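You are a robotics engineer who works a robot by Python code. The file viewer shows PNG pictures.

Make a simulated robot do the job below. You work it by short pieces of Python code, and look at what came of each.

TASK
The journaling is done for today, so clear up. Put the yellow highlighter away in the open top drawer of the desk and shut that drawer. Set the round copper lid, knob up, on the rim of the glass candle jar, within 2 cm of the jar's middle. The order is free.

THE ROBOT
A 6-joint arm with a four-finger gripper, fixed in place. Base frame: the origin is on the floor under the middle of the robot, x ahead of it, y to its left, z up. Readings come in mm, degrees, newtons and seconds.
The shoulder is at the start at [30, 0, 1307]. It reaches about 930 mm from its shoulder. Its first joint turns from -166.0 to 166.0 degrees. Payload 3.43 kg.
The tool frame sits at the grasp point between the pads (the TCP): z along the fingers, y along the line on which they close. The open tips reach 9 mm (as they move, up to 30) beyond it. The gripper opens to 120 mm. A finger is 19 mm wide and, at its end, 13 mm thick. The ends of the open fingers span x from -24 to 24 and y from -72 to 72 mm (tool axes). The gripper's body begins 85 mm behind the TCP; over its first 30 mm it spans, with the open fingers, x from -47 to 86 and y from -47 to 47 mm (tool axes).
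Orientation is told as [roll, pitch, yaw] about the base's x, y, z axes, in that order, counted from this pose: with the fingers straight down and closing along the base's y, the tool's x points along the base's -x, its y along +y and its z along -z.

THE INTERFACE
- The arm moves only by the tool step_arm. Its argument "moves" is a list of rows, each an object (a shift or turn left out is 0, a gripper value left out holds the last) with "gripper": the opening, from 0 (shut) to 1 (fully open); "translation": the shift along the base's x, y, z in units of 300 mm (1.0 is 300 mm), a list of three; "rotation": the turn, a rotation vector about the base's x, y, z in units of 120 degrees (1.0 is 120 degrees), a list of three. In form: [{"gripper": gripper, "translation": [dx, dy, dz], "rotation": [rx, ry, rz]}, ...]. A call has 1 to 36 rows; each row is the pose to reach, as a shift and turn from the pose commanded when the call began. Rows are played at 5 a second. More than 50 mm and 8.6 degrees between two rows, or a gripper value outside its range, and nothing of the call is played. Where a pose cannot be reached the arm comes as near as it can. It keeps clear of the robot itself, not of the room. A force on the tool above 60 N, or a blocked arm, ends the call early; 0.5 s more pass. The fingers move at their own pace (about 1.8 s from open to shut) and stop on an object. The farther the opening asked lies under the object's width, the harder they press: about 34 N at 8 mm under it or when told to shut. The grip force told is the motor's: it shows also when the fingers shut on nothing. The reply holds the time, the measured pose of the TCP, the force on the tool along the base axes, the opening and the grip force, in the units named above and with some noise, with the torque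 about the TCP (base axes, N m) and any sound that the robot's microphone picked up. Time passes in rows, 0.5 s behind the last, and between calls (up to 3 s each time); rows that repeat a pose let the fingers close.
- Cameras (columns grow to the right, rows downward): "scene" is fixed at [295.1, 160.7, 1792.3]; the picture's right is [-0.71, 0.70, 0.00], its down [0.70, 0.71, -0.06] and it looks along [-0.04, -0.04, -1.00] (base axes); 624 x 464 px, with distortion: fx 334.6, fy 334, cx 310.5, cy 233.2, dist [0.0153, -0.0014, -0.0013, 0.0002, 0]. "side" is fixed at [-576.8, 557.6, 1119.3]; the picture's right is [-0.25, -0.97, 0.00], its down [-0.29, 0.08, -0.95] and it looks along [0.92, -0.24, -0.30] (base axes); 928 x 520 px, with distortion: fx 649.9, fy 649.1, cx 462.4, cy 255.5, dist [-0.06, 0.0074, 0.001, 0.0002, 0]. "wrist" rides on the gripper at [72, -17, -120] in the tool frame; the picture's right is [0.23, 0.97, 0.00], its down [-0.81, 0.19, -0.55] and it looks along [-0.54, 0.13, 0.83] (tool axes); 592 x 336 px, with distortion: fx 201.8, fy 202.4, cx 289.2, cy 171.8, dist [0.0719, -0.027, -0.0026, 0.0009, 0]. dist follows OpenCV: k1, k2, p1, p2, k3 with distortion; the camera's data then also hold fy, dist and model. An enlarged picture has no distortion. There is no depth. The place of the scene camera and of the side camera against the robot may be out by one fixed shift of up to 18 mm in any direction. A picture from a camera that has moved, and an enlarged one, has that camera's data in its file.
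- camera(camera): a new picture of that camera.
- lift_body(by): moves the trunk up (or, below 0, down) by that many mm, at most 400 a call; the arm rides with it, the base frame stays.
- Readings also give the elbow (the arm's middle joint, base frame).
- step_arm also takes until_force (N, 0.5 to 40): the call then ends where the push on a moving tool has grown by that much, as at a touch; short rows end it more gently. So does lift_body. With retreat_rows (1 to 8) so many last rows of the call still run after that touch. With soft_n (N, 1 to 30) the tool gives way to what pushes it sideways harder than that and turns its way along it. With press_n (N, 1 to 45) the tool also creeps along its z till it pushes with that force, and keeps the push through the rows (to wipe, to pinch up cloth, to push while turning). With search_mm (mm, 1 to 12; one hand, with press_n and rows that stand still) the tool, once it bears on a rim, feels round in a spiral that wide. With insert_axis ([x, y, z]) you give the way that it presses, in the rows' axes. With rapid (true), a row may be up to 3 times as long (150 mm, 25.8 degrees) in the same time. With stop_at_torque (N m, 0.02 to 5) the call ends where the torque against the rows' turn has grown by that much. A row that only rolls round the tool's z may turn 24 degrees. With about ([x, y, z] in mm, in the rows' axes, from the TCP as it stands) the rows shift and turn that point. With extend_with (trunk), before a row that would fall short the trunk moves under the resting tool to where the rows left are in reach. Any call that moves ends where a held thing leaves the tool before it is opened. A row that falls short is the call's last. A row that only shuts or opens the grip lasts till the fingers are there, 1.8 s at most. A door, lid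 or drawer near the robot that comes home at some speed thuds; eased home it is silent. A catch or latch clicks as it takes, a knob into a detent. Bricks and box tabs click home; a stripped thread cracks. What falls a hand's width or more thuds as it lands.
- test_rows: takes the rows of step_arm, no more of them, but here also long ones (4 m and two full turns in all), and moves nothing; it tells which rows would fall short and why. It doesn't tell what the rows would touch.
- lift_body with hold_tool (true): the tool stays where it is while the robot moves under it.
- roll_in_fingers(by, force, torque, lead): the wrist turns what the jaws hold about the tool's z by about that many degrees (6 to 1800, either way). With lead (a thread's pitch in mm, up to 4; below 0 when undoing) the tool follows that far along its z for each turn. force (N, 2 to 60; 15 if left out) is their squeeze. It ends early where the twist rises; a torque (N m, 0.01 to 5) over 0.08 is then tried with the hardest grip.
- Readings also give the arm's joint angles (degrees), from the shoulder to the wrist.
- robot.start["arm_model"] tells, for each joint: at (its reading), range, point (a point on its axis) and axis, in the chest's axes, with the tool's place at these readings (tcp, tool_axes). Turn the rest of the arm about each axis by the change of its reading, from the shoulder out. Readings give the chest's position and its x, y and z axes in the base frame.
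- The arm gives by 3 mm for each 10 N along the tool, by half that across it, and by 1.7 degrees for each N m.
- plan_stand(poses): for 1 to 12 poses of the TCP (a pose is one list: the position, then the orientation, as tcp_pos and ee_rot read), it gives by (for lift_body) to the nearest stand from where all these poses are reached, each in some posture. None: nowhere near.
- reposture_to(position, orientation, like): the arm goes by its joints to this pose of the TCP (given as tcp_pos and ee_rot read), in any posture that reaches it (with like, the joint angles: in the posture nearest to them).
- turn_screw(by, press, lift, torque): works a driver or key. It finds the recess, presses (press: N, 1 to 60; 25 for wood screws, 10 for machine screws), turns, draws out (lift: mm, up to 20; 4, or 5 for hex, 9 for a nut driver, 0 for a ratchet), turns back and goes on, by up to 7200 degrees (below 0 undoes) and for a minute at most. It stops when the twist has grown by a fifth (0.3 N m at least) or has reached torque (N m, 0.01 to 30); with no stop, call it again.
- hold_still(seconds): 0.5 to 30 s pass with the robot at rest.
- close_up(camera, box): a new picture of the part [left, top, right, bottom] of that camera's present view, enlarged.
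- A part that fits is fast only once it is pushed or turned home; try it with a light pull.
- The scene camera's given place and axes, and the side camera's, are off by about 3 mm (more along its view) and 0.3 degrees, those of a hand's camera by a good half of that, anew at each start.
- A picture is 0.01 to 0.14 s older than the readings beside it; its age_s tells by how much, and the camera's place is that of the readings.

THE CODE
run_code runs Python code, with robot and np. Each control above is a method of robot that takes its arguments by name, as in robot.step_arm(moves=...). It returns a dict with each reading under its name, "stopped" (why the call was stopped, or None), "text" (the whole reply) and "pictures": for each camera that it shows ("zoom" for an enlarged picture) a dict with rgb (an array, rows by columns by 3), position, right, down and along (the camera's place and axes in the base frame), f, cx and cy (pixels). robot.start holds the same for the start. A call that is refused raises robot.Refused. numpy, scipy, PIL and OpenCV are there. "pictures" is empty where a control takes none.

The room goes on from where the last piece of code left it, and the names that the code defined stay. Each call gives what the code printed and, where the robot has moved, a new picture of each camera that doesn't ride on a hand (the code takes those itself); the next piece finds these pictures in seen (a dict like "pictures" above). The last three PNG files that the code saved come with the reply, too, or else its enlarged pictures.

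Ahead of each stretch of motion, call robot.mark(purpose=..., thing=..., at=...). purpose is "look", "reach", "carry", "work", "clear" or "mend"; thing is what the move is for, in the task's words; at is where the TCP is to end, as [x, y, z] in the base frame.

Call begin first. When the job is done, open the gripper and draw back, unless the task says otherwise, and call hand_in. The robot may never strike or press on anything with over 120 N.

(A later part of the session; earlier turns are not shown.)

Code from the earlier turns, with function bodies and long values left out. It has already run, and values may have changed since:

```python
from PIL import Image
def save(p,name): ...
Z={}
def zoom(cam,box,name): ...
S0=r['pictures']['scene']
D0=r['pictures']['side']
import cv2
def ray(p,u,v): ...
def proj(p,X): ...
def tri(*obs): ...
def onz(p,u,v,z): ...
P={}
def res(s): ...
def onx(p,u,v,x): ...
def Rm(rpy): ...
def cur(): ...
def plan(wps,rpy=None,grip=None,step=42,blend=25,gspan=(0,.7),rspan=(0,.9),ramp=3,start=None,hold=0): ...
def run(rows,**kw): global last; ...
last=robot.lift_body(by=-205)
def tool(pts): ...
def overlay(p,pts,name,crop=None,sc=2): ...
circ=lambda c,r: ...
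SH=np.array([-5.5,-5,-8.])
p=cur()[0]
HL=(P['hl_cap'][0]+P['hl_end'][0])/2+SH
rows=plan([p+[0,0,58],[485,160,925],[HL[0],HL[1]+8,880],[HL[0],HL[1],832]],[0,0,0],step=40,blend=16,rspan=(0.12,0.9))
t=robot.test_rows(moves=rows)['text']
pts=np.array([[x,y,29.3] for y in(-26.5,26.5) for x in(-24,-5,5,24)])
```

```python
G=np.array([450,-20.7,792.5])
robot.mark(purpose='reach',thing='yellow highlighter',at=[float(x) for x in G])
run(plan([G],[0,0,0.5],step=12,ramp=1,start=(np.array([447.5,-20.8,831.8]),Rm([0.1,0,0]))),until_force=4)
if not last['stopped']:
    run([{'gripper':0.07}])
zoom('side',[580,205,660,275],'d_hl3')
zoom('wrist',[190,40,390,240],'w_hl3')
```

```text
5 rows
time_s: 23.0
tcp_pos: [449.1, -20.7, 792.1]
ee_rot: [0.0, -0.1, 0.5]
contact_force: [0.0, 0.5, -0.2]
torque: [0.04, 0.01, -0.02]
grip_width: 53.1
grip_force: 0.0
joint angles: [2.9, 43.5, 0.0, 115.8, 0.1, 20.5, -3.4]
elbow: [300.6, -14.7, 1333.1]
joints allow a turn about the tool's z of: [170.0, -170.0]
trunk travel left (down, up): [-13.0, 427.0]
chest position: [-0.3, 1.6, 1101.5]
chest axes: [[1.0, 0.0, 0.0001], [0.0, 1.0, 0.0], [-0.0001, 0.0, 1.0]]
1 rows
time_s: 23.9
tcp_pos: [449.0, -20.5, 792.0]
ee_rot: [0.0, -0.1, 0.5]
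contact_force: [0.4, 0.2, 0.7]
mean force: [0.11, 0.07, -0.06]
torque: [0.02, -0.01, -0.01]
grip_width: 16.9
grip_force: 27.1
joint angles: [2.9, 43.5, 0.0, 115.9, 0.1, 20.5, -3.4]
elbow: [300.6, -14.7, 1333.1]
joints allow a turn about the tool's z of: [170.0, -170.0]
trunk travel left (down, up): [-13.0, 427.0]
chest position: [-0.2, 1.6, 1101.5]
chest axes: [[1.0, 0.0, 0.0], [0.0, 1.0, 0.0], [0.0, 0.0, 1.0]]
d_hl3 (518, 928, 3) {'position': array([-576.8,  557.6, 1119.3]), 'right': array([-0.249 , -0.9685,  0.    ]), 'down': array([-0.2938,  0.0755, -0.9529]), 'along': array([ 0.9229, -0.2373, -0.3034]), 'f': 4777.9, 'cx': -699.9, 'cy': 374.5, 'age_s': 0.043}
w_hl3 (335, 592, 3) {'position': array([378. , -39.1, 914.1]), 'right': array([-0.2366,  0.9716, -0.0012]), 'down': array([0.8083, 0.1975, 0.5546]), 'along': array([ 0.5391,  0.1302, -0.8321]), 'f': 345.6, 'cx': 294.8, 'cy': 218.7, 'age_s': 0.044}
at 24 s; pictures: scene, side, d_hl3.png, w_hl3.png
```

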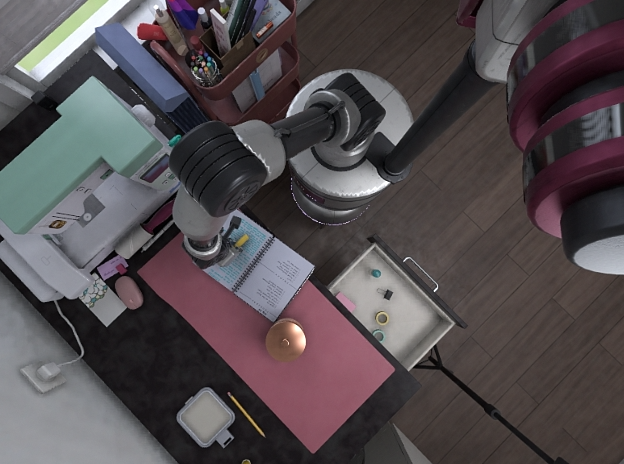

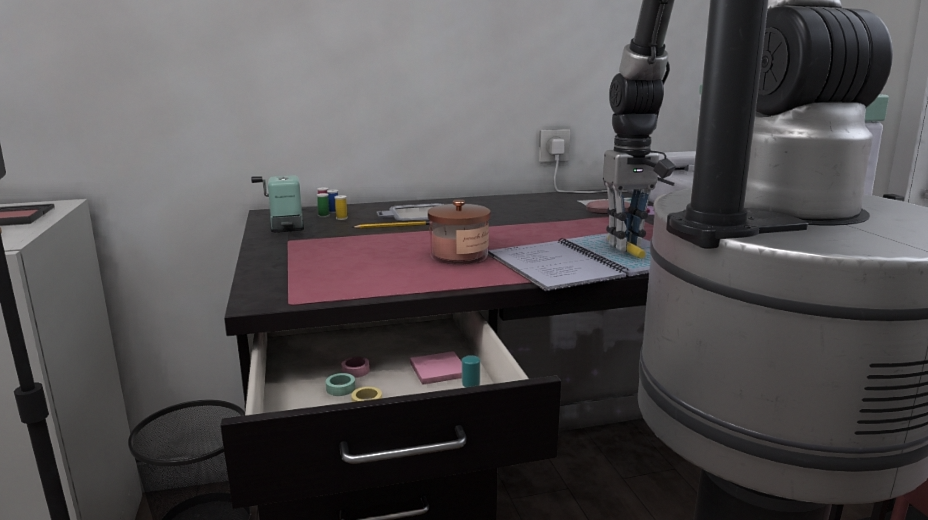

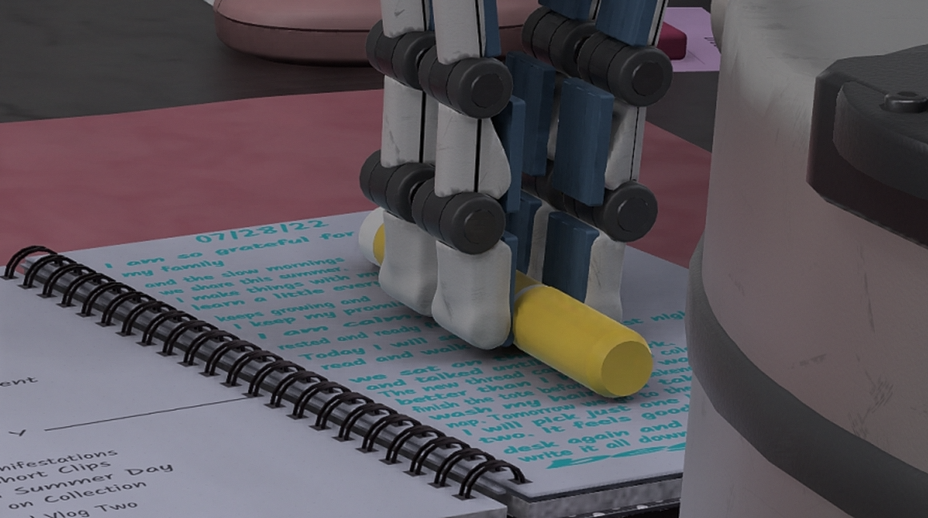

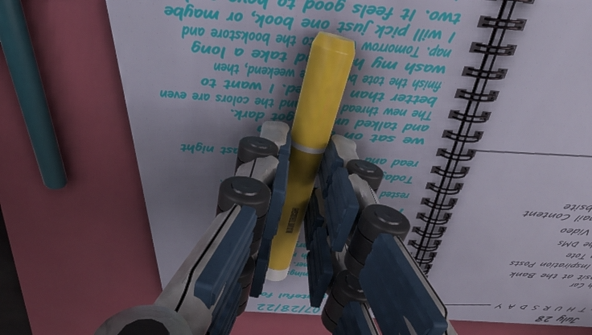

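```python
p=cur()[0]
robot.mark(purpose='carry',thing='yellow highlighter',at=[215.,552.,645.])
rows=plan([p+[0,0,58],[330,240,850],[215,552,810],[215,552,660]],[0,0,0.5],step=42,blend=18)
t=robot.test_rows(moves=rows)['text']; print(t)
print((p+np.array([r['translation'] for r in rows])*300).round())
if t.startswith('every row'):
    run(rows)
    if not last['stopped'] and last['grip_width']>12:
        run([{'translation':[0,0,z/300]} for z in (-4,-8,-10.5,-12.5,-14,-15.5,-17,-18.5,-20,-21.5,-23)],until_force=2.5)
    zoom('side',[215,290,455,440],'d_put')
    zoom('wrist',[140,0,440,240],'w_put')
```

```text
every row is in reach
[[449. -20. 802.]
 [449. -20. 822.]
 [443.  -8. 847.]
 [426.  29. 850.]
 [410.  66. 850.]
 [393. 102. 850.]
 [376. 139. 850.]
 [359. 176. 850.]
 [343. 213. 850.]
 [327. 250. 848.]
 [313. 287. 844.]
 [299. 325. 839.]
 [285. 363. 834.]
 [271. 400. 829.]
 [257. 438. 825.]
 [243. 476. 820.]
 [229. 513. 815.]
 [217. 547. 801.]
 [215. 552. 761.]
 [215. 552. 721.]
 [215. 552. 690.]
 [215. 552. 670.]
 [215. 552. 660.]]
23 rows
time_s: 28.9
tcp_pos: [214.7, 552.1, 658.6]
ee_rot: [0.1, -0.1, 0.5]
contact_force: [-0.9, -1.1, 0.2]
torque: [0.01, 0.04, 0.04]
grip_width: 16.9
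grip_force: 26.7
joint angles: [-71.5, 77.2, 0.0, 65.3, -0.1, 37.4, 71.2]
elbow: [142.0, 336.5, 1147.1]
joints allow a turn about the tool's z of: [100.0, -240.0]
trunk travel left (down, up): [-13.0, 427.0]
chest position: [-0.2, 1.7, 1101.6]
chest axes: [[1.0, 0.0, 0.0], [0.0, 1.0, -0.0001], [0.0, 0.0001, 1.0]]
11 rows
time_s: 30.4
tcp_pos: [215.5, 551.9, 649.4]
ee_rot: [0.0, -0.1, 0.5]
contact_force: [0.0, 0.1, 0.9]
torque: [-0.02, 0.02, -0.01]
grip_width: 16.9
grip_force: 26.6
joint angles: [-71.5, 78.8, 0.0, 63.8, -0.1, 37.4, 71.2]
elbow: [141.8, 335.2, 1137.6]
joints allow a turn about the tool's z of: [100.0, -240.0]
trunk travel left (down, up): [-13.0, 427.0]
chest position: [-0.2, 1.6, 1101.5]
chest axes: [[1.0, 0.0, 0.0], [0.0, 1.0, 0.0], [0.0, 0.0, 1.0]]
stopped in row 5: the force on the tool changed by as much as was asked; the commanded pose now lies on the row's line, as far along as the tool got
d_put (518, 928, 3) {'position': array([-576.8,  557.6, 1119.3]), 'right': array([-0.249 , -0.9685,  0.    ]), 'down': array([-0.2938,  0.0755, -0.9529]), 'along': array([ 0.9229, -0.2373, -0.3034]), 'f': 2209.0, 'cx': 902.6, 'cy': -117.5, 'age_s': 0.042}
w_put (335, 592, 3) {'position': array([142.9, 533.2, 771.2]), 'right': array([-2.363e-01,  9.717e-01, -2.000e-04]), 'down': array([0.8079, 0.1966, 0.5555]), 'along': array([ 0.5398,  0.1311, -0.8316]), 'f': 290.9, 'cx': 295.3, 'cy': 237.0, 'age_s': 0.043}
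at 30 s; pictures: scene, side, d_put.png, w_put.png
```

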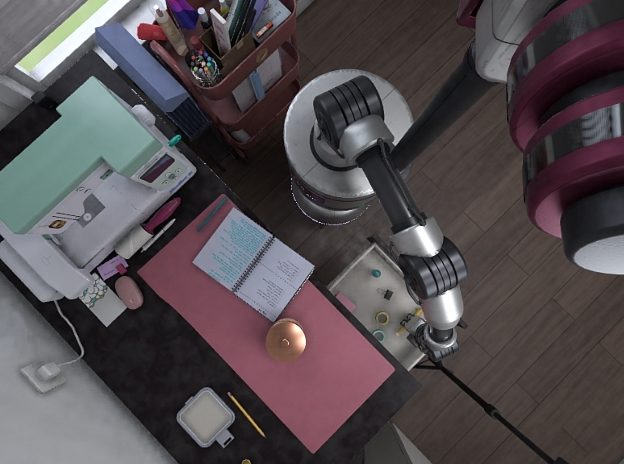

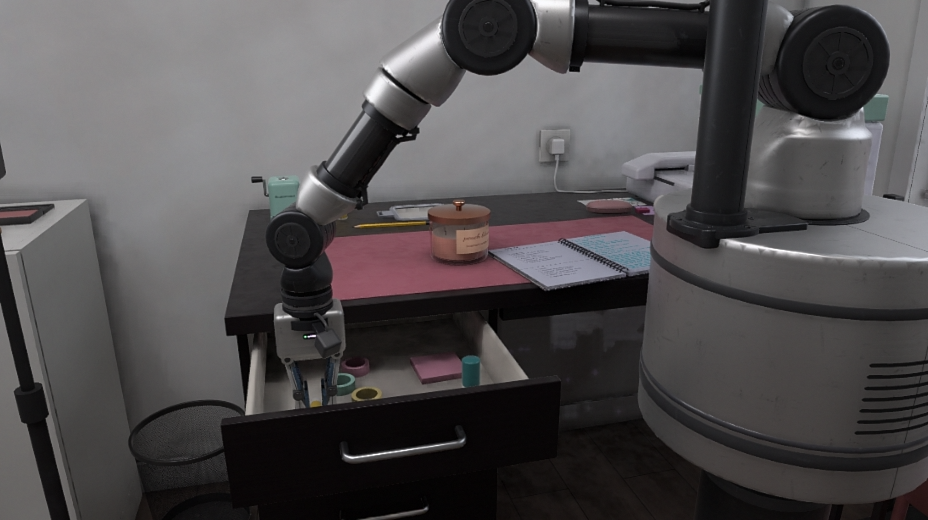

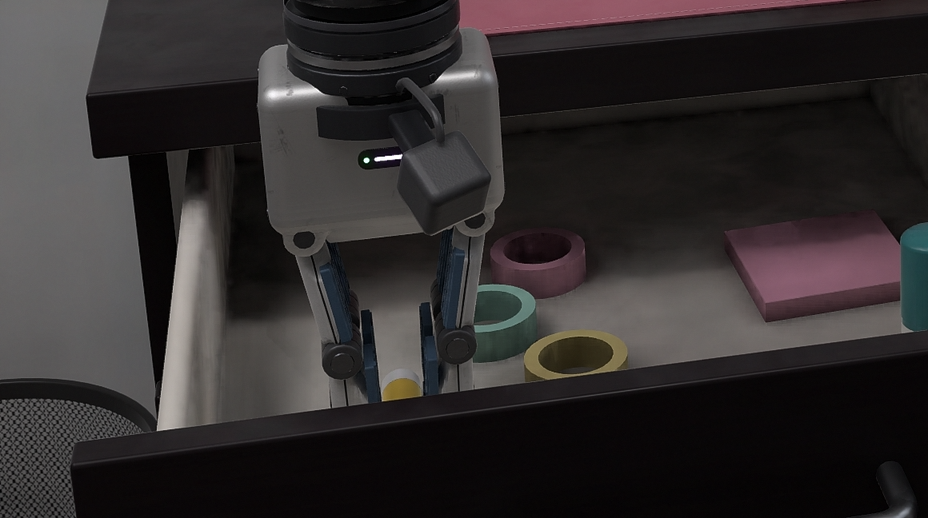

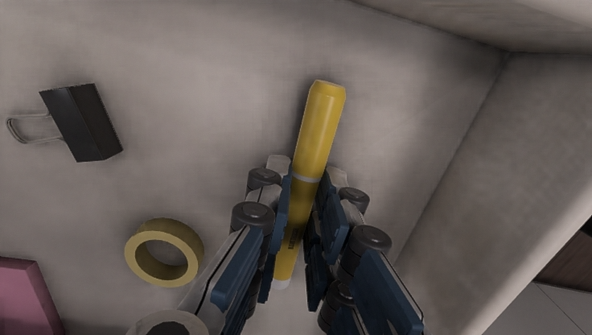

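```python
p=cur()[0]
H=np.array([12,459,684.])
rows=plan([[215,552,782],[12,459,782],H],[0,0,0],step=36,blend=16)
t=robot.test_rows(moves=rows+[{'translation':list((H+[280,0,0]-p)/300)}])['text']; print(t)
print((p+np.array([r['translation'] for r in rows])*300).round())
if t.startswith('every row'):
    robot.mark(purpose='clear',thing='yellow highlighter',at=[float(x) for x in p.round(1)])
    run([{'gripper':0.33}])
    robot.mark(purpose='reach',thing='top drawer',at=[float(x) for x in H])
    run(rows)
    zoom('side',[215,290,575,520],'d_h')
    zoom('wrist',[140,0,440,260],'w_h')
    zoom('scene',[315,225,475,385],'s_h')
```

```text
would fall short: row 10, 11, 12, 13, 14, 15, 16, 17 (row 10: the arm would meet the robot's body; short by 14.0 mm and 0.0 degrees; another posture of the arm reaches the last pose; with extend_with the robot looks for a place from which the rows are in reach)
[[215. 552. 658.]
 [215. 552. 674.]
 [215. 552. 699.]
 [215. 552. 733.]
 [214. 551. 766.]
 [190. 541. 782.]
 [160. 527. 782.]
 [129. 513. 782.]
 [ 99. 499. 782.]
 [ 69. 485. 782.]
 [ 38. 471. 782.]
 [ 14. 460. 767.]
 [ 12. 459. 734.]
 [ 12. 459. 709.]
 [ 12. 459. 692.]
 [ 12. 459. 684.]]
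at 30 s; pictures: scene, side
```

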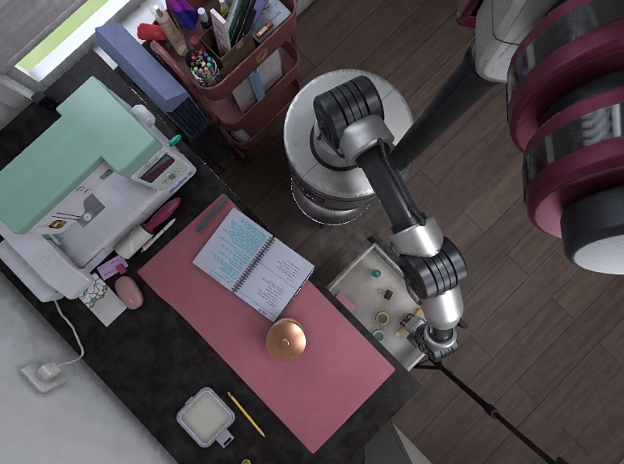

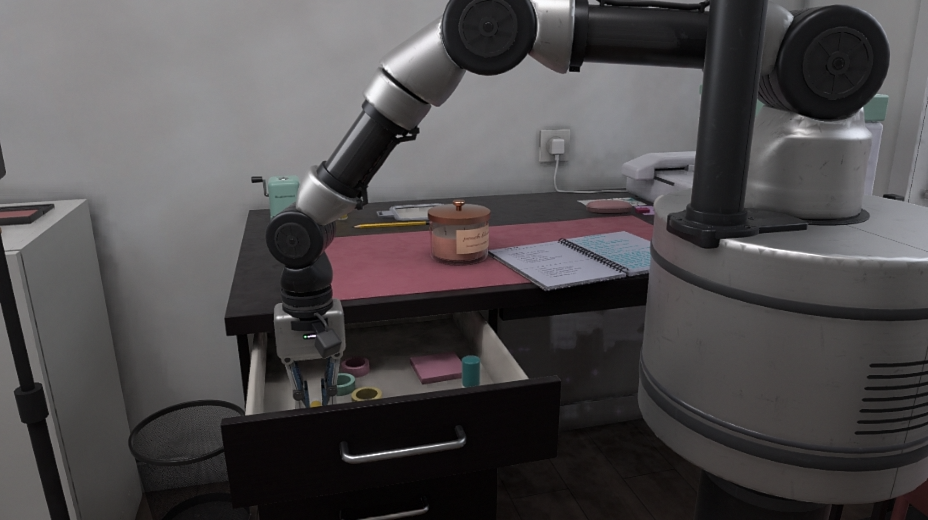

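```python
p,R0=cur()
def row(q,rpy): return {'translation':[float(x) for x in (np.array(q)-p)/300],'rotation':[float(x) for x in (Rm(rpy)*R0.inv()).as_rotvec(degrees=True)/120]}
for (x,y,z) in [(58,575,705),(58,600,705),(20,459,684),(20,485,684)]:
    for pitch in (0,4,8,12,16,20,25):
        t=robot.test_rows(moves=[row([215,552,775],[0,0,0]),row([x,y,775],[0,pitch,0]),row([x,y,z],[0,pitch,0]),row([300,y,z],[0,0,0])])['text']
        print(x,y,z,pitch,t[:130])
        if t.startswith('every'):break
print('handle ends',tri((Z['s_dr'],350,93),(Z['d_dr'],628,341)),tri((Z['s_dr'],433,173),(Z['d_dr'],372,376)))
print('front',onz(Z['w_dr'],112,57,715),onz(Z['w_dr'],484,141,715),onz(Z['w_dr'],111,70,715),onz(Z['w_dr'],481,153,715))
```

```text
58 575 705 0 would fall short: row 2, 3 (row 2: the arm would meet the robot's body; short by 31.0 mm and 0.0 degrees; another posture of the a
58 575 705 4 would fall short: row 2, 3 (row 2: the arm would meet the robot's body; short by 15.0 mm and 0.0 degrees; another posture of the a
58 575 705 8 every row is in reach
58 600 705 0 would fall short: row 2, 3 (row 2: the arm would meet the robot's body; short by 35.0 mm and 0.0 degrees; another posture of the a
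58 600 705 4 would fall short: row 2, 3 (row 2: the arm would meet the robot's body; short by 18.0 mm and 0.0 degrees; another posture of the a
58 600 705 8 every row is in reach
20 459 684 0 would fall short: row 2, 3, 4 (row 2: the arm would meet the robot's body; short by 67.0 mm and 0.0 degrees; another posture of th
20 459 684 4 would fall short: row 2, 3 (row 2: the arm would meet the robot's body; short by 51.0 mm and 1.0 degrees; another posture of the a
20 459 684 8 would fall short: row 2, 3 (row 2: the arm would meet the robot's body; short by 33.0 mm and 1.0 degrees; another posture of the a
20 459 684 12 would fall short: row 2, 3 (row 2: the arm would meet the robot's body; short by 10.0 mm and 1.0 degrees; another posture of the a
20 459 684 16 every row is in reach
20 485 684 0 would fall short: row 2, 3, 4 (row 2: the arm would meet the robot's body; short by 66.0 mm and 0.0 degrees; another posture of th
20 485 684 4 would fall short: row 2, 3 (row 2: the arm would meet the robot's body; short by 52.0 mm and 1.0 degrees; another posture of the a
20 485 684 8 would fall short: row 2, 3 (row 2: the arm would meet the robot's body; short by 34.0 mm and 1.0 degrees; another posture of the a
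20 485 684 12 would fall short: row 2, 3 (row 2: the arm would meet the robot's body; short by 13.0 mm and 1.0 degrees; another posture of the a
20 485 684 16 every row is in reach
handle ends (array([ 70.1, 394.2, 671.6]), [3.1, 3.1]) (array([ 68.8, 528.3, 673.5]), [0.7, 0.7])
front [ 95.9 256.5 715. ] [ 93.7 656.6 715. ] [109.  255.9 715. ] [107.7 660.5 715. ]
at 30 s; pictures: scene, side
```

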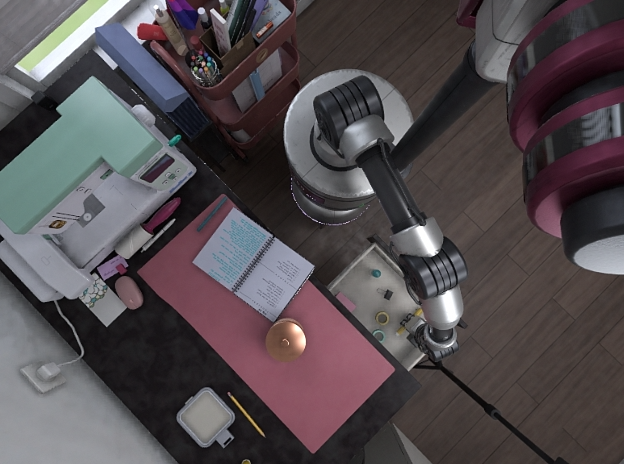

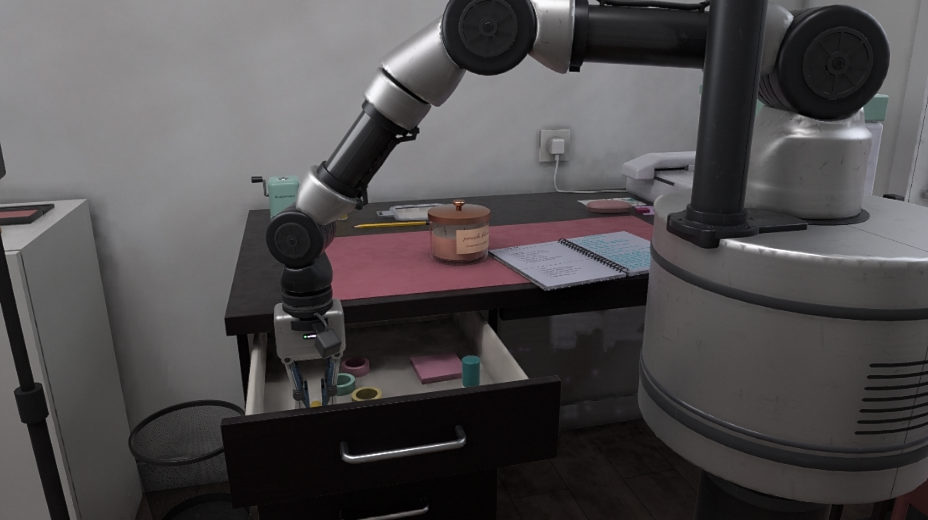

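```python
def ony(p,u,v,y):
    o,d=ray(p,u,v);return (o+d*(y-o[1])/d[1]).round(1)
y1=onx(Z['d_dr'],628,341,69)[1]; print(y1,'closed handle',ony(Z['d_dr'],546,490,y1))
y2=onx(Z['d_dr'],836,372,100)[1]; print(y2,'closed front',ony(Z['d_dr'],703,420,y2))
p=cur()[0]
H=np.array([21,458,686.])
rows=plan([[215,552,788],[21,458,788],H],[0,18,0],step=36,blend=16,rspan=(0.2,0.75))
t=robot.test_rows(moves=rows+[row([170,458,684],[0,0,0]),row([300,458,684],[0,0,0])])['text']; print(t)
print(np.c_[(p+np.array([r['translation'] for r in rows])*300).round(),(np.array([r['rotation'] for r in rows])*120).round(1)])
if t.startswith('every row'):
    robot.mark(purpose='clear',thing='yellow highlighter',at=[float(x) for x in p.round(1)])
    run([{'gripper':0.33}])
    robot.mark(purpose='reach',thing='top drawer',at=[float(x) for x in H])
    run(rows)
    zoom('side',[215,290,575,520],'d_h')
    zoom('wrist',[100,40,480,280],'w_h')
    zoom('scene',[315,225,475,385],'s_h')
```

```text
391.4 closed handle [319.6 391.4 376.8]
255.7 closed front [354.1 255.7 389.5]
every row is in reach
[[ 2.15e+02  5.52e+02  6.58e+02 -0.00e+00  0.00e+00 -0.00e+00]
 [ 2.15e+02  5.52e+02  6.75e+02 -0.00e+00  0.00e+00 -0.00e+00]
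 [ 2.15e+02  5.52e+02  7.00e+02 -0.00e+00  0.00e+00 -0.00e+00]
 [ 2.15e+02  5.52e+02  7.33e+02 -0.00e+00  0.00e+00 -0.00e+00]
 [ 2.14e+02  5.52e+02  7.67e+02 -0.00e+00  8.00e-01 -0.00e+00]
 [ 1.95e+02  5.42e+02  7.87e+02 -0.00e+00  3.20e+00 -1.00e-01]
 [ 1.65e+02  5.28e+02  7.88e+02 -0.00e+00  6.50e+00 -2.00e-01]
 [ 1.34e+02  5.13e+02  7.88e+02 -0.00e+00  1.03e+01 -3.00e-01]
 [ 1.04e+02  4.98e+02  7.88e+02 -1.00e-01  1.39e+01 -4.00e-01]
 [ 7.40e+01  4.84e+02  7.88e+02 -1.00e-01  1.66e+01 -5.00e-01]
 [ 4.40e+01  4.69e+02  7.88e+02 -1.00e-01  1.80e+01 -5.00e-01]
 [ 2.20e+01  4.59e+02  7.70e+02 -1.00e-01  1.81e+01 -5.00e-01]
 [ 2.10e+01  4.58e+02  7.36e+02 -1.00e-01  1.81e+01 -5.00e-01]
 [ 2.10e+01  4.58e+02  7.11e+02 -1.00e-01  1.81e+01 -5.00e-01]
 [ 2.10e+01  4.58e+02  6.94e+02 -1.00e-01  1.81e+01 -5.00e-01]
 [ 2.10e+01  4.58e+02  6.86e+02 -1.00e-01  1.81e+01 -5.00e-01]]
1 rows
time_s: 31.1
tcp_pos: [215.5, 551.9, 649.3]
ee_rot: [0.0, -0.1, 0.5]
contact_force: [0.7, 0.2, 0.0]
mean force: [-0.17, 0.11, 0.11]
torque: [0.02, 0.0, -0.01]
grip_width: 39.4
grip_force: 0.1
joint angles: [-71.5, 78.8, 0.0, 63.8, -0.1, 37.4, 71.2]
elbow: [141.8, 335.2, 1137.6]
joints allow a turn about the tool's z of: [100.0, -240.0]
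trunk travel left (down, up): [-13.0, 427.0]
chest position: [-0.2, 1.6, 1101.5]
chest axes: [[1.0, 0.0, 0.0], [0.0, 1.0, 0.0], [0.0, 0.0, 1.0]]
16 rows
time_s: 34.8
tcp_pos: [21.0, 458.4, 686.3]
ee_rot: [-0.1, 18.3, -0.2]
contact_force: [-0.1, 0.1, 0.1]
torque: [-0.01, 0.0, 0.02]
grip_width: 39.4
grip_force: 0.1
joint angles: [-81.5, 64.0, 0.0, 99.2, 44.2, 26.5, 40.1]
elbow: [79.7, 328.8, 1223.9]
joints allow a turn about the tool's z of: [130.0, -210.0]
trunk travel left (down, up): [-13.0, 427.0]
chest position: [-0.3, 1.6, 1101.6]
chest axes: [[1.0, 0.0, 0.0001], [0.0, 1.0, 0.0], [-0.0001, 0.0, 1.0]]
d_h (518, 928, 3) {'position': array([-576.8,  557.6, 1119.3]), 'right': array([-0.249 , -0.9685,  0.    ]), 'down': array([-0.2938,  0.0755, -0.9529]), 'along': array([ 0.9229, -0.2373, -0.3034]), 'f': 1434.1, 'cx': 616.3, 'cy': -76.3, 'age_s': 0.034}
w_h (335, 592, 3) {'position': array([ -9.6, 441.7, 824. ]), 'right': array([-0.2156,  0.9741,  0.0686]), 'down': array([0.9441, 0.19  , 0.2695]), 'along': array([ 0.2495,  0.1228, -0.9605]), 'f': 288.3, 'cx': 295.4, 'cy': 182.4, 'age_s': 0.034}
s_h (458, 624, 3) {'position': array([ 295.1,  160.7, 1792.3]), 'right': array([-0.7125,  0.7017,  0.    ]), 'down': array([ 0.7003,  0.7111, -0.0623]), 'along': array([-0.0437, -0.0444, -0.9981]), 'f': 958.4, 'cx': 70.8, 'cy': 23.5, 'age_s': 0.028}
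at 35 s; pictures: scene, side, d_h.png, w_h.png, s_h.png
```

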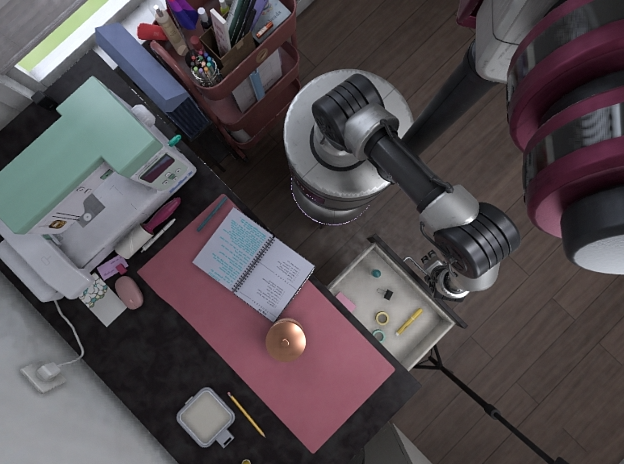

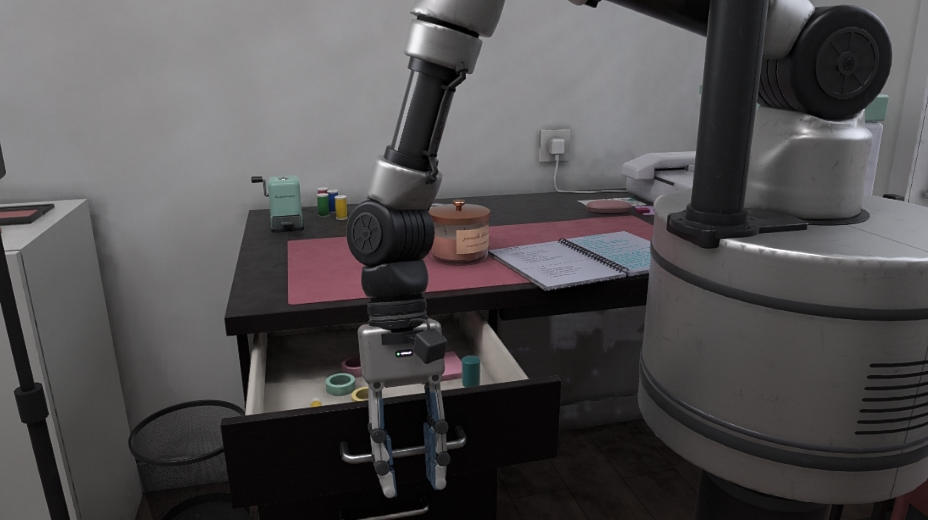

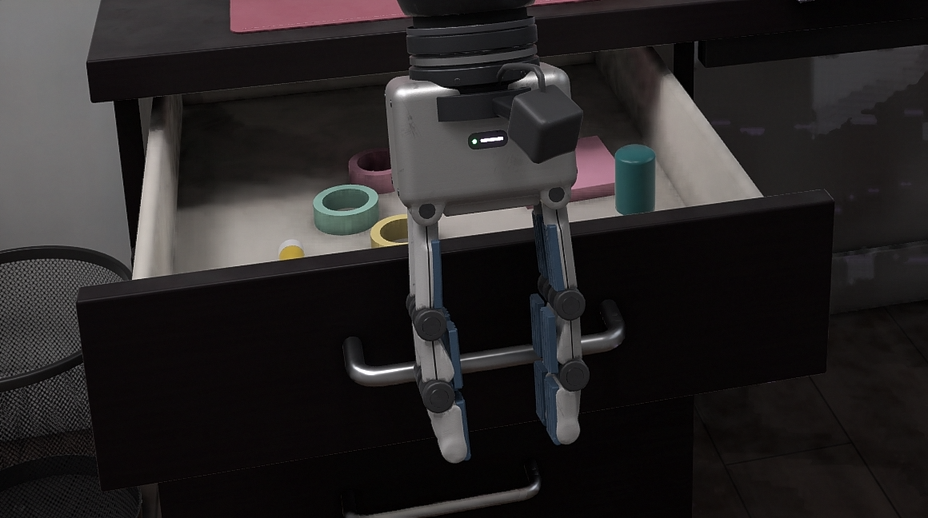

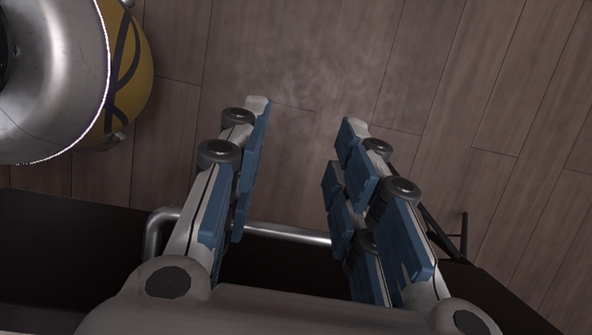

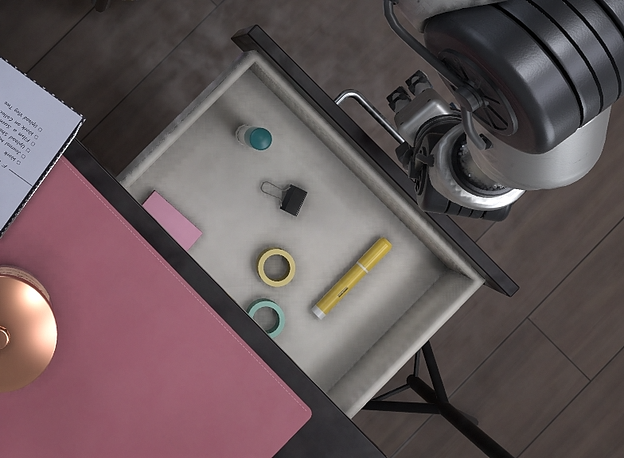

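```python
p,R0=cur()
robot.mark(purpose='work',thing='top drawer',at=[284.,458.,684.])
steps=[5,6,5,4,4,6,8,10,11,12,12,12,12,10,8,6,3]
xs=p[0]+np.cumsum(steps)
rows=[]
for x in xs:
    u=np.clip((x-30)/(xs[-1]-30),0,1)
    rows.append(row([x,458,686-2*u],[0,18.2*(1-u),0]))
t=robot.test_rows(moves=rows)['text']; print(t,xs)
if t.startswith('every row'):
    run(rows)
    zoom('side',[400,280,540,390],'d_g2')
    zoom('scene',[315,225,475,385],'s_g2')
    zoom('wrist',[0,80,300,330],'w_g2')
```

```text
every row is in reach [ 26.  32.  37.  41.  45.  51.  59.  69.  80.  92. 104. 116. 128. 138.
 146. 152. 155.]
17 rows
time_s: 38.5
tcp_pos: [153.5, 456.4, 683.5]
ee_rot: [-0.1, 0.0, 0.4]
contact_force: [-3.7, -0.8, -1.2]
torque: [-0.06, 0.08, 0.09]
grip_width: 39.4
grip_force: 0.1
joint angles: [-74.8, 63.2, 0.0, 97.8, 0.0, 19.1, 74.4]
elbow: [114.4, 322.6, 1227.1]
joints allow a turn about the tool's z of: [100.0, -240.0]
trunk travel left (down, up): [-13.0, 427.0]
chest position: [-0.5, 1.7, 1101.5]
chest axes: [[1.0, 0.0, 0.0003], [0.0, 1.0, -0.0001], [-0.0003, 0.0001, 1.0]]
d_g2 (518, 928, 3) {'position': array([-576.8,  557.6, 1119.3]), 'right': array([-0.249 , -0.9685,  0.    ]), 'down': array([-0.2938,  0.0755, -0.9529]), 'along': array([ 0.9229, -0.2373, -0.3034]), 'f': 3046.8, 'cx': 428.2, 'cy': -115.0, 'age_s': 0.024}
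s_g2 (458, 624, 3) {'position': array([ 295.1,  160.7, 1792.3]), 'right': array([-0.7125,  0.7017,  0.    ]), 'down': array([ 0.7003,  0.7111, -0.0623]), 'along': array([-0.0437, -0.0444, -0.9981]), 'f': 958.4, 'cx': 70.8, 'cy': 23.5, 'age_s': 0.018}
w_g2 (335, 592, 3) {'position': array([ 82.3, 439.1, 805.2]), 'right': array([-2.372e-01,  9.715e-01, -6.000e-04]), 'down': array([0.8092, 0.198 , 0.5533]), 'along': array([ 0.5376,  0.1307, -0.833 ]), 'f': 268.5, 'cx': 484.2, 'cy': 119.6, 'age_s': 0.024}
at 38 s; pictures: scene, side, d_g2.png, s_g2.png, w_g2.png
```

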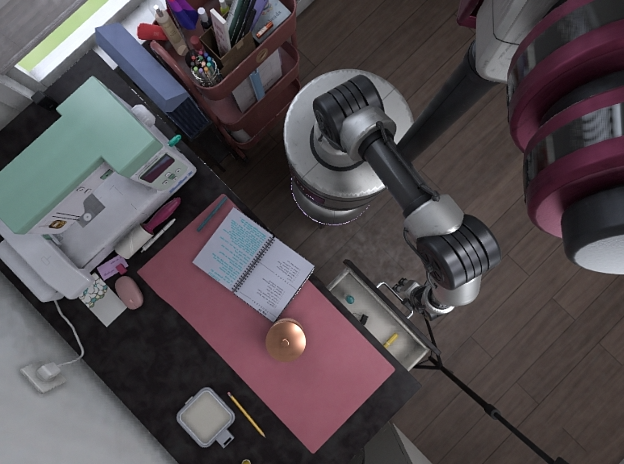

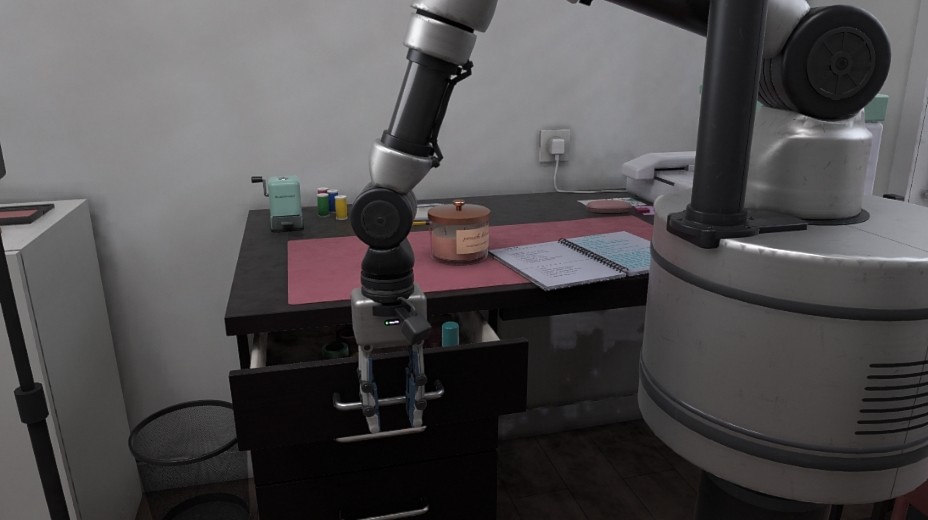

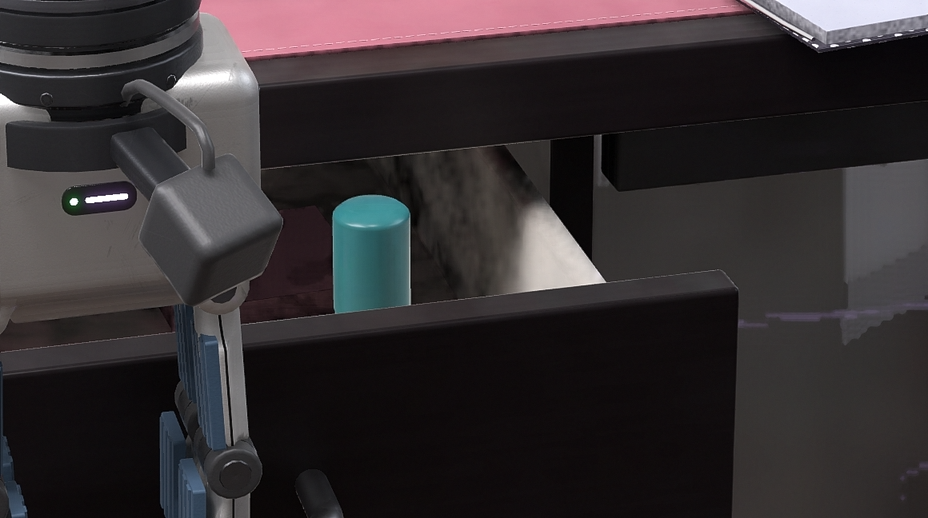

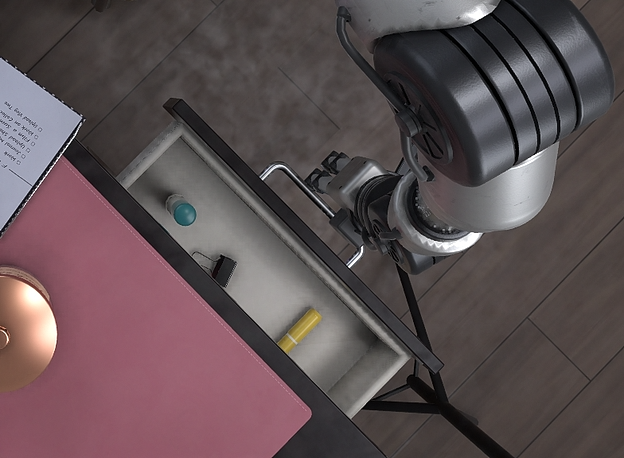

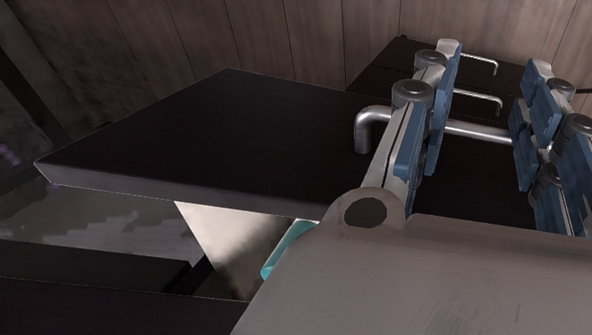

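```python
g=tri((Z['s_g2'],184.5,214),(Z['d_g2'],371,206));print('glue',g)
xe=onz(Z['s_g2'],118,180,755)[0]; print('edge x',xe,onz(Z['s_g2'],200,267,755))
print('glue top',onx(Z['d_g2'],371,195,g[0][0]+8),'desk under',onx(Z['d_g2'],371,158,xe),'desk top',onx(Z['d_g2'],371,74,xe))
print('front top',tri((Z['s_g2'],182,98),(Z['d_g2'],738,289)),tri((Z['s_g2'],170,99),(Z['d_g2'],723,270)))
print('cab side',ony(Z['d_g2'],593,140,257))
```

```text
glue (array([306.4, 350.6, 721.8]), [1.0, 1.0])
edge x 331.7 [334.2 396.9 755. ]
glue top [314.4 347.7 721.8] desk under [331.7 343.5 727.4] desk top [331.7 343.4 757.1]
front top (array([217.8, 257.8, 722. ]), [1.5, 1.5]) (array([229.8, 253.4, 721.9]), [3.0, 3.0])
cab side [361.9 257.  712.8]
at 38 s; pictures: none, as the robot has not moved
```

```python
xs=np.cumsum([3]+[5]*23+[3,3]+[2.5]*10)
rows=[{'translation':[float(x)/300,0,0]} for x in xs]
t=robot.test_rows(moves=rows)['text']; print(t,xs[-1])
if t.startswith('every row'):
    run(rows,until_force=12)
    zoom('side',[215,290,535,470],'d_c')
    zoom('wrist',[0,20,592,336],'w_c')
    zoom('side',[440,285,540,410],'d_c2')
```

```text
every row is in reach 149.0
36 rows
time_s: 45.4
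tcp_pos: [285.5, 457.5, 684.6]
ee_rot: [0.0, 0.1, 0.5]
contact_force: [-4.8, -0.2, 0.2]
torque: [0.0, 0.11, 0.03]
grip_width: 39.4
grip_force: 0.1
joint angles: [-60.7, 67.2, 0.0, 85.3, 0.1, 27.5, 60.2]
elbow: [196.0, 300.2, 1203.8]
joints allow a turn about the tool's z of: [110.0, -230.0]
trunk travel left (down, up): [-13.0, 427.0]
chest position: [-0.5, 1.6, 1101.5]
chest axes: [[1.0, 0.0, 0.0003], [0.0, 1.0, 0.0], [-0.0003, 0.0, 1.0]]
heard: thud
stopped in row 32: the force on the tool changed by as much as was asked; the commanded pose now lies on the row's line, as far along as the tool got
d_c (518, 928, 3) {'position': array([-576.8,  557.6, 1119.3]), 'right': array([-0.249 , -0.9685,  0.    ]), 'down': array([-0.2938,  0.0755, -0.9529]), 'along': array([ 0.9229, -0.2373, -0.3034]), 'f': 1838.0, 'cx': 715.7, 'cy': -97.8, 'age_s': 0.021}
w_c (335, 592, 3) {'position': array([214.8, 438.9, 805.4]), 'right': array([-2.386e-01,  9.711e-01, -5.000e-04]), 'down': array([0.8108, 0.1995, 0.5503]), 'along': array([ 0.5346,  0.1309, -0.835 ]), 'f': 194.1, 'cx': 284.7, 'cy': 155.7, 'age_s': 0.022}
d_c2 (518, 928, 3) {'position': array([-576.8,  557.6, 1119.3]), 'right': array([-0.249 , -0.9685,  0.    ]), 'down': array([-0.2938,  0.0755, -0.9529]), 'along': array([ 0.9229, -0.2373, -0.3034]), 'f': 2679.9, 'cx': 349.6, 'cy': -121.8, 'age_s': 0.021}
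at 45 s; pictures: scene, side, d_c.png, w_c.png, d_c2.png
```

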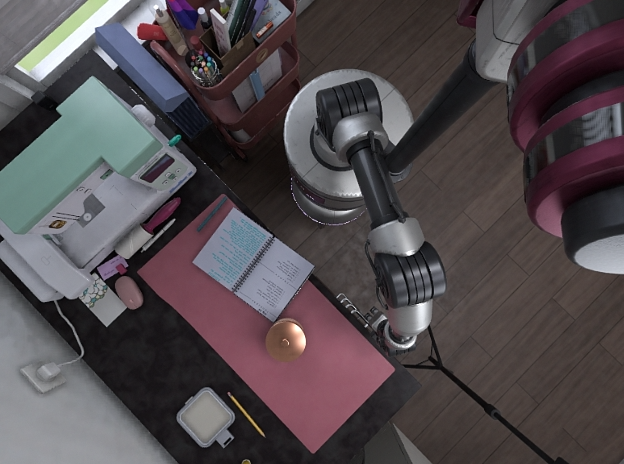

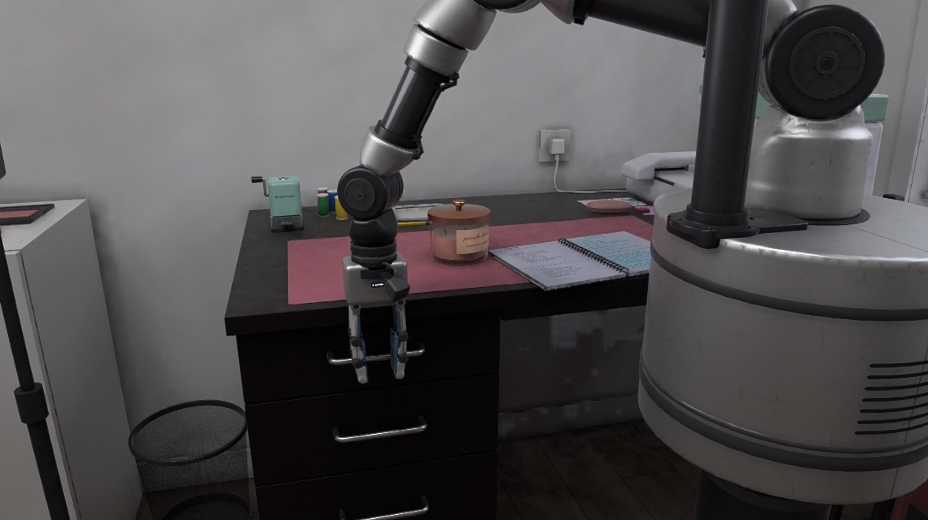

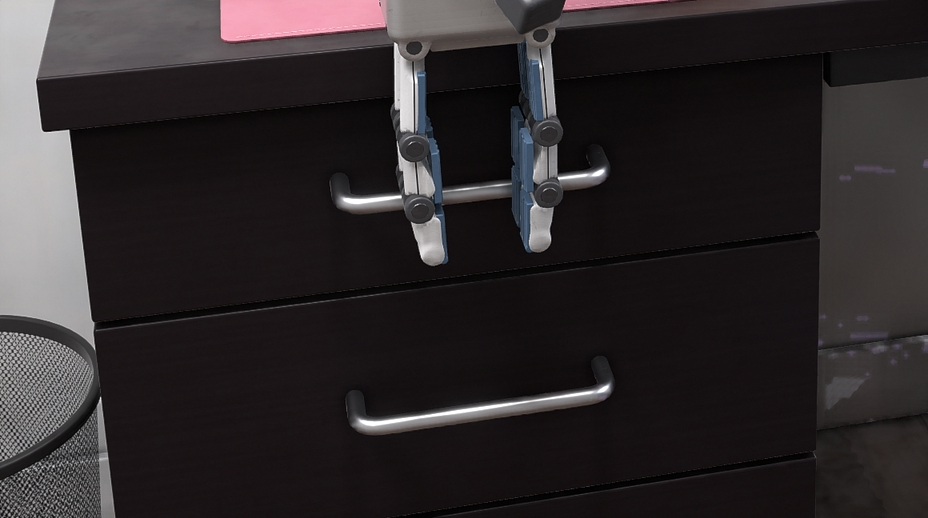

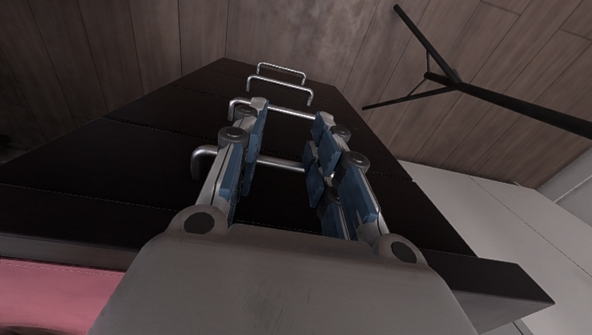

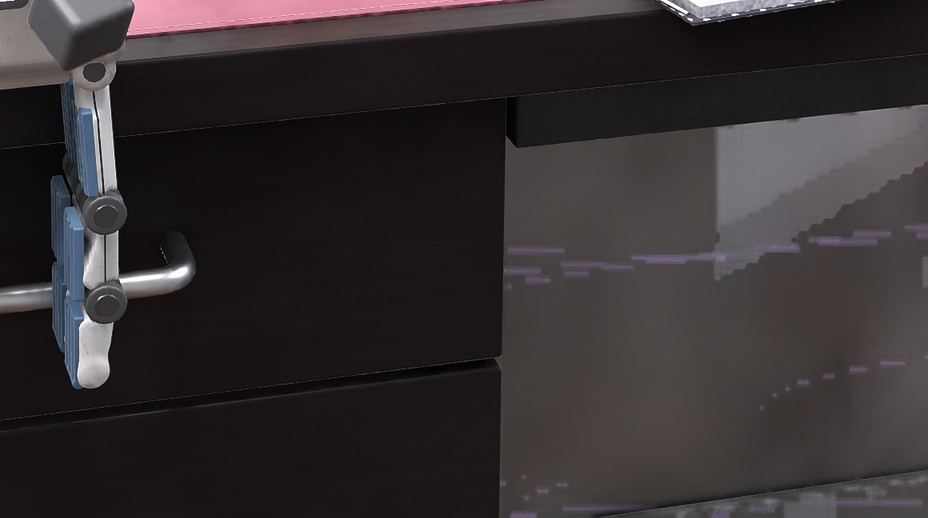

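```python
print({k:v for k,v in last.items() if k not in('pictures','text')})
def enh(p,crop,sc,gain=5):
    A=np.asarray(p['rgb']).astype(float)[crop[1]:crop[3],crop[0]:crop[2]]
    A=255*np.clip(A*gain/255,0,1)**0.7
    return Image.fromarray(A.astype(np.uint8)).resize((A.shape[1]*sc,A.shape[0]*sc),Image.BICUBIC)
im=Image.new('RGB',(1200,1200))
im.paste(enh(Z['d_glue'],(260,60,560,160),4),(0,0))
im.paste(enh(Z['d_g2'],(360,100,660,200),4),(0,400))
im.paste(enh(Z['d_left'],(210,120,510,220),4),(0,800))
im.save('rail.png')
enh(Z['w_g2'],(0,140,330,335),4,3).save('rail2.png')
print('front bottom',onx(Z['d_dr'],836,372,100))
for nm,u,v in [('d_glue',433,95),('d_glue',475,92),('d_left',268,167),('d_left',309,164)]: print(onx(Z[nm],u,v,368))
print('side top',[onz(Z['d_glue'],622,416,z) for z in (695,705,712)],[onz(Z['d_glue'],430,155,z) for z in (695,705,712)])
S1=robot.camera(camera='scene')['pictures']['scene']; D1=robot.camera(camera='side')['pictures']['side']
def df(a,b):
    a=cv2.GaussianBlur(a['rgb'].astype(float),(0,0),1);b=cv2.GaussianBlur(b['rgb'].astype(float),(0,0),1)
    k=np.median(a/(b+1e-3));return Image.fromarray(np.clip(np.abs(a-b*k)*5,0,255).astype(np.uint8))
im=Image.new('RGB',(928,984));im.paste(df(S0,S1),(0,0));im.paste(df(D0,D1),(0,464));im.save('diff.png')
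```

```text
{'stopped': "stopped in row 32: the force on the tool changed by as much as was asked; the commanded pose now lies on the row's line, as far along as the tool got", 'time_s': 45.4, 'tcp_pos': [285.5, 457.5, 684.6], 'ee_rot': [0.0, 0.1, 0.5], 'contact_force': [-4.8, -0.2, 0.2], 'torque': [0.0, 0.11, 0.03], 'grip_width': 39.4, 'grip_force': 0.1, 'joint angles': [-60.7, 67.2, 0.0, 85.3, 0.1, 27.5, 60.2], 'elbow': [196.0, 300.2, 1203.8], "joints allow a turn about the tool's z of": [110.0, -230.0], 'trunk travel left (down, up)': [-13.0, 427.0], 'chest position': [-0.5, 1.6, 1101.5], 'chest axes': [[1.0, 0.0, 0.0003], [0.0, 1.0, 0.0], [-0.0003, 0.0, 1.0]], 'heard': 'thud', 'stopped in row 32': "the force on the tool changed by as much as was asked; the commanded pose now lies on the row's line, as far along as the tool got"}
front bottom [100.  255.7 607. ]
[368.  270.5 711. ]
[368.  255.1 710.5]
[368.  665.8 710.5]
[368.  649.8 710. ]
side top [array([160.6, 275.4, 695. ]), array([143.2, 282.1, 705. ]), array([131.1, 286.7, 712. ])] [array([353.3, 275.7, 695. ]), array([331.4, 282.4, 705. ]), array([316.1, 287. , 712. ])]
at 45 s; pictures: rail.png, rail2.png, diff.png
```

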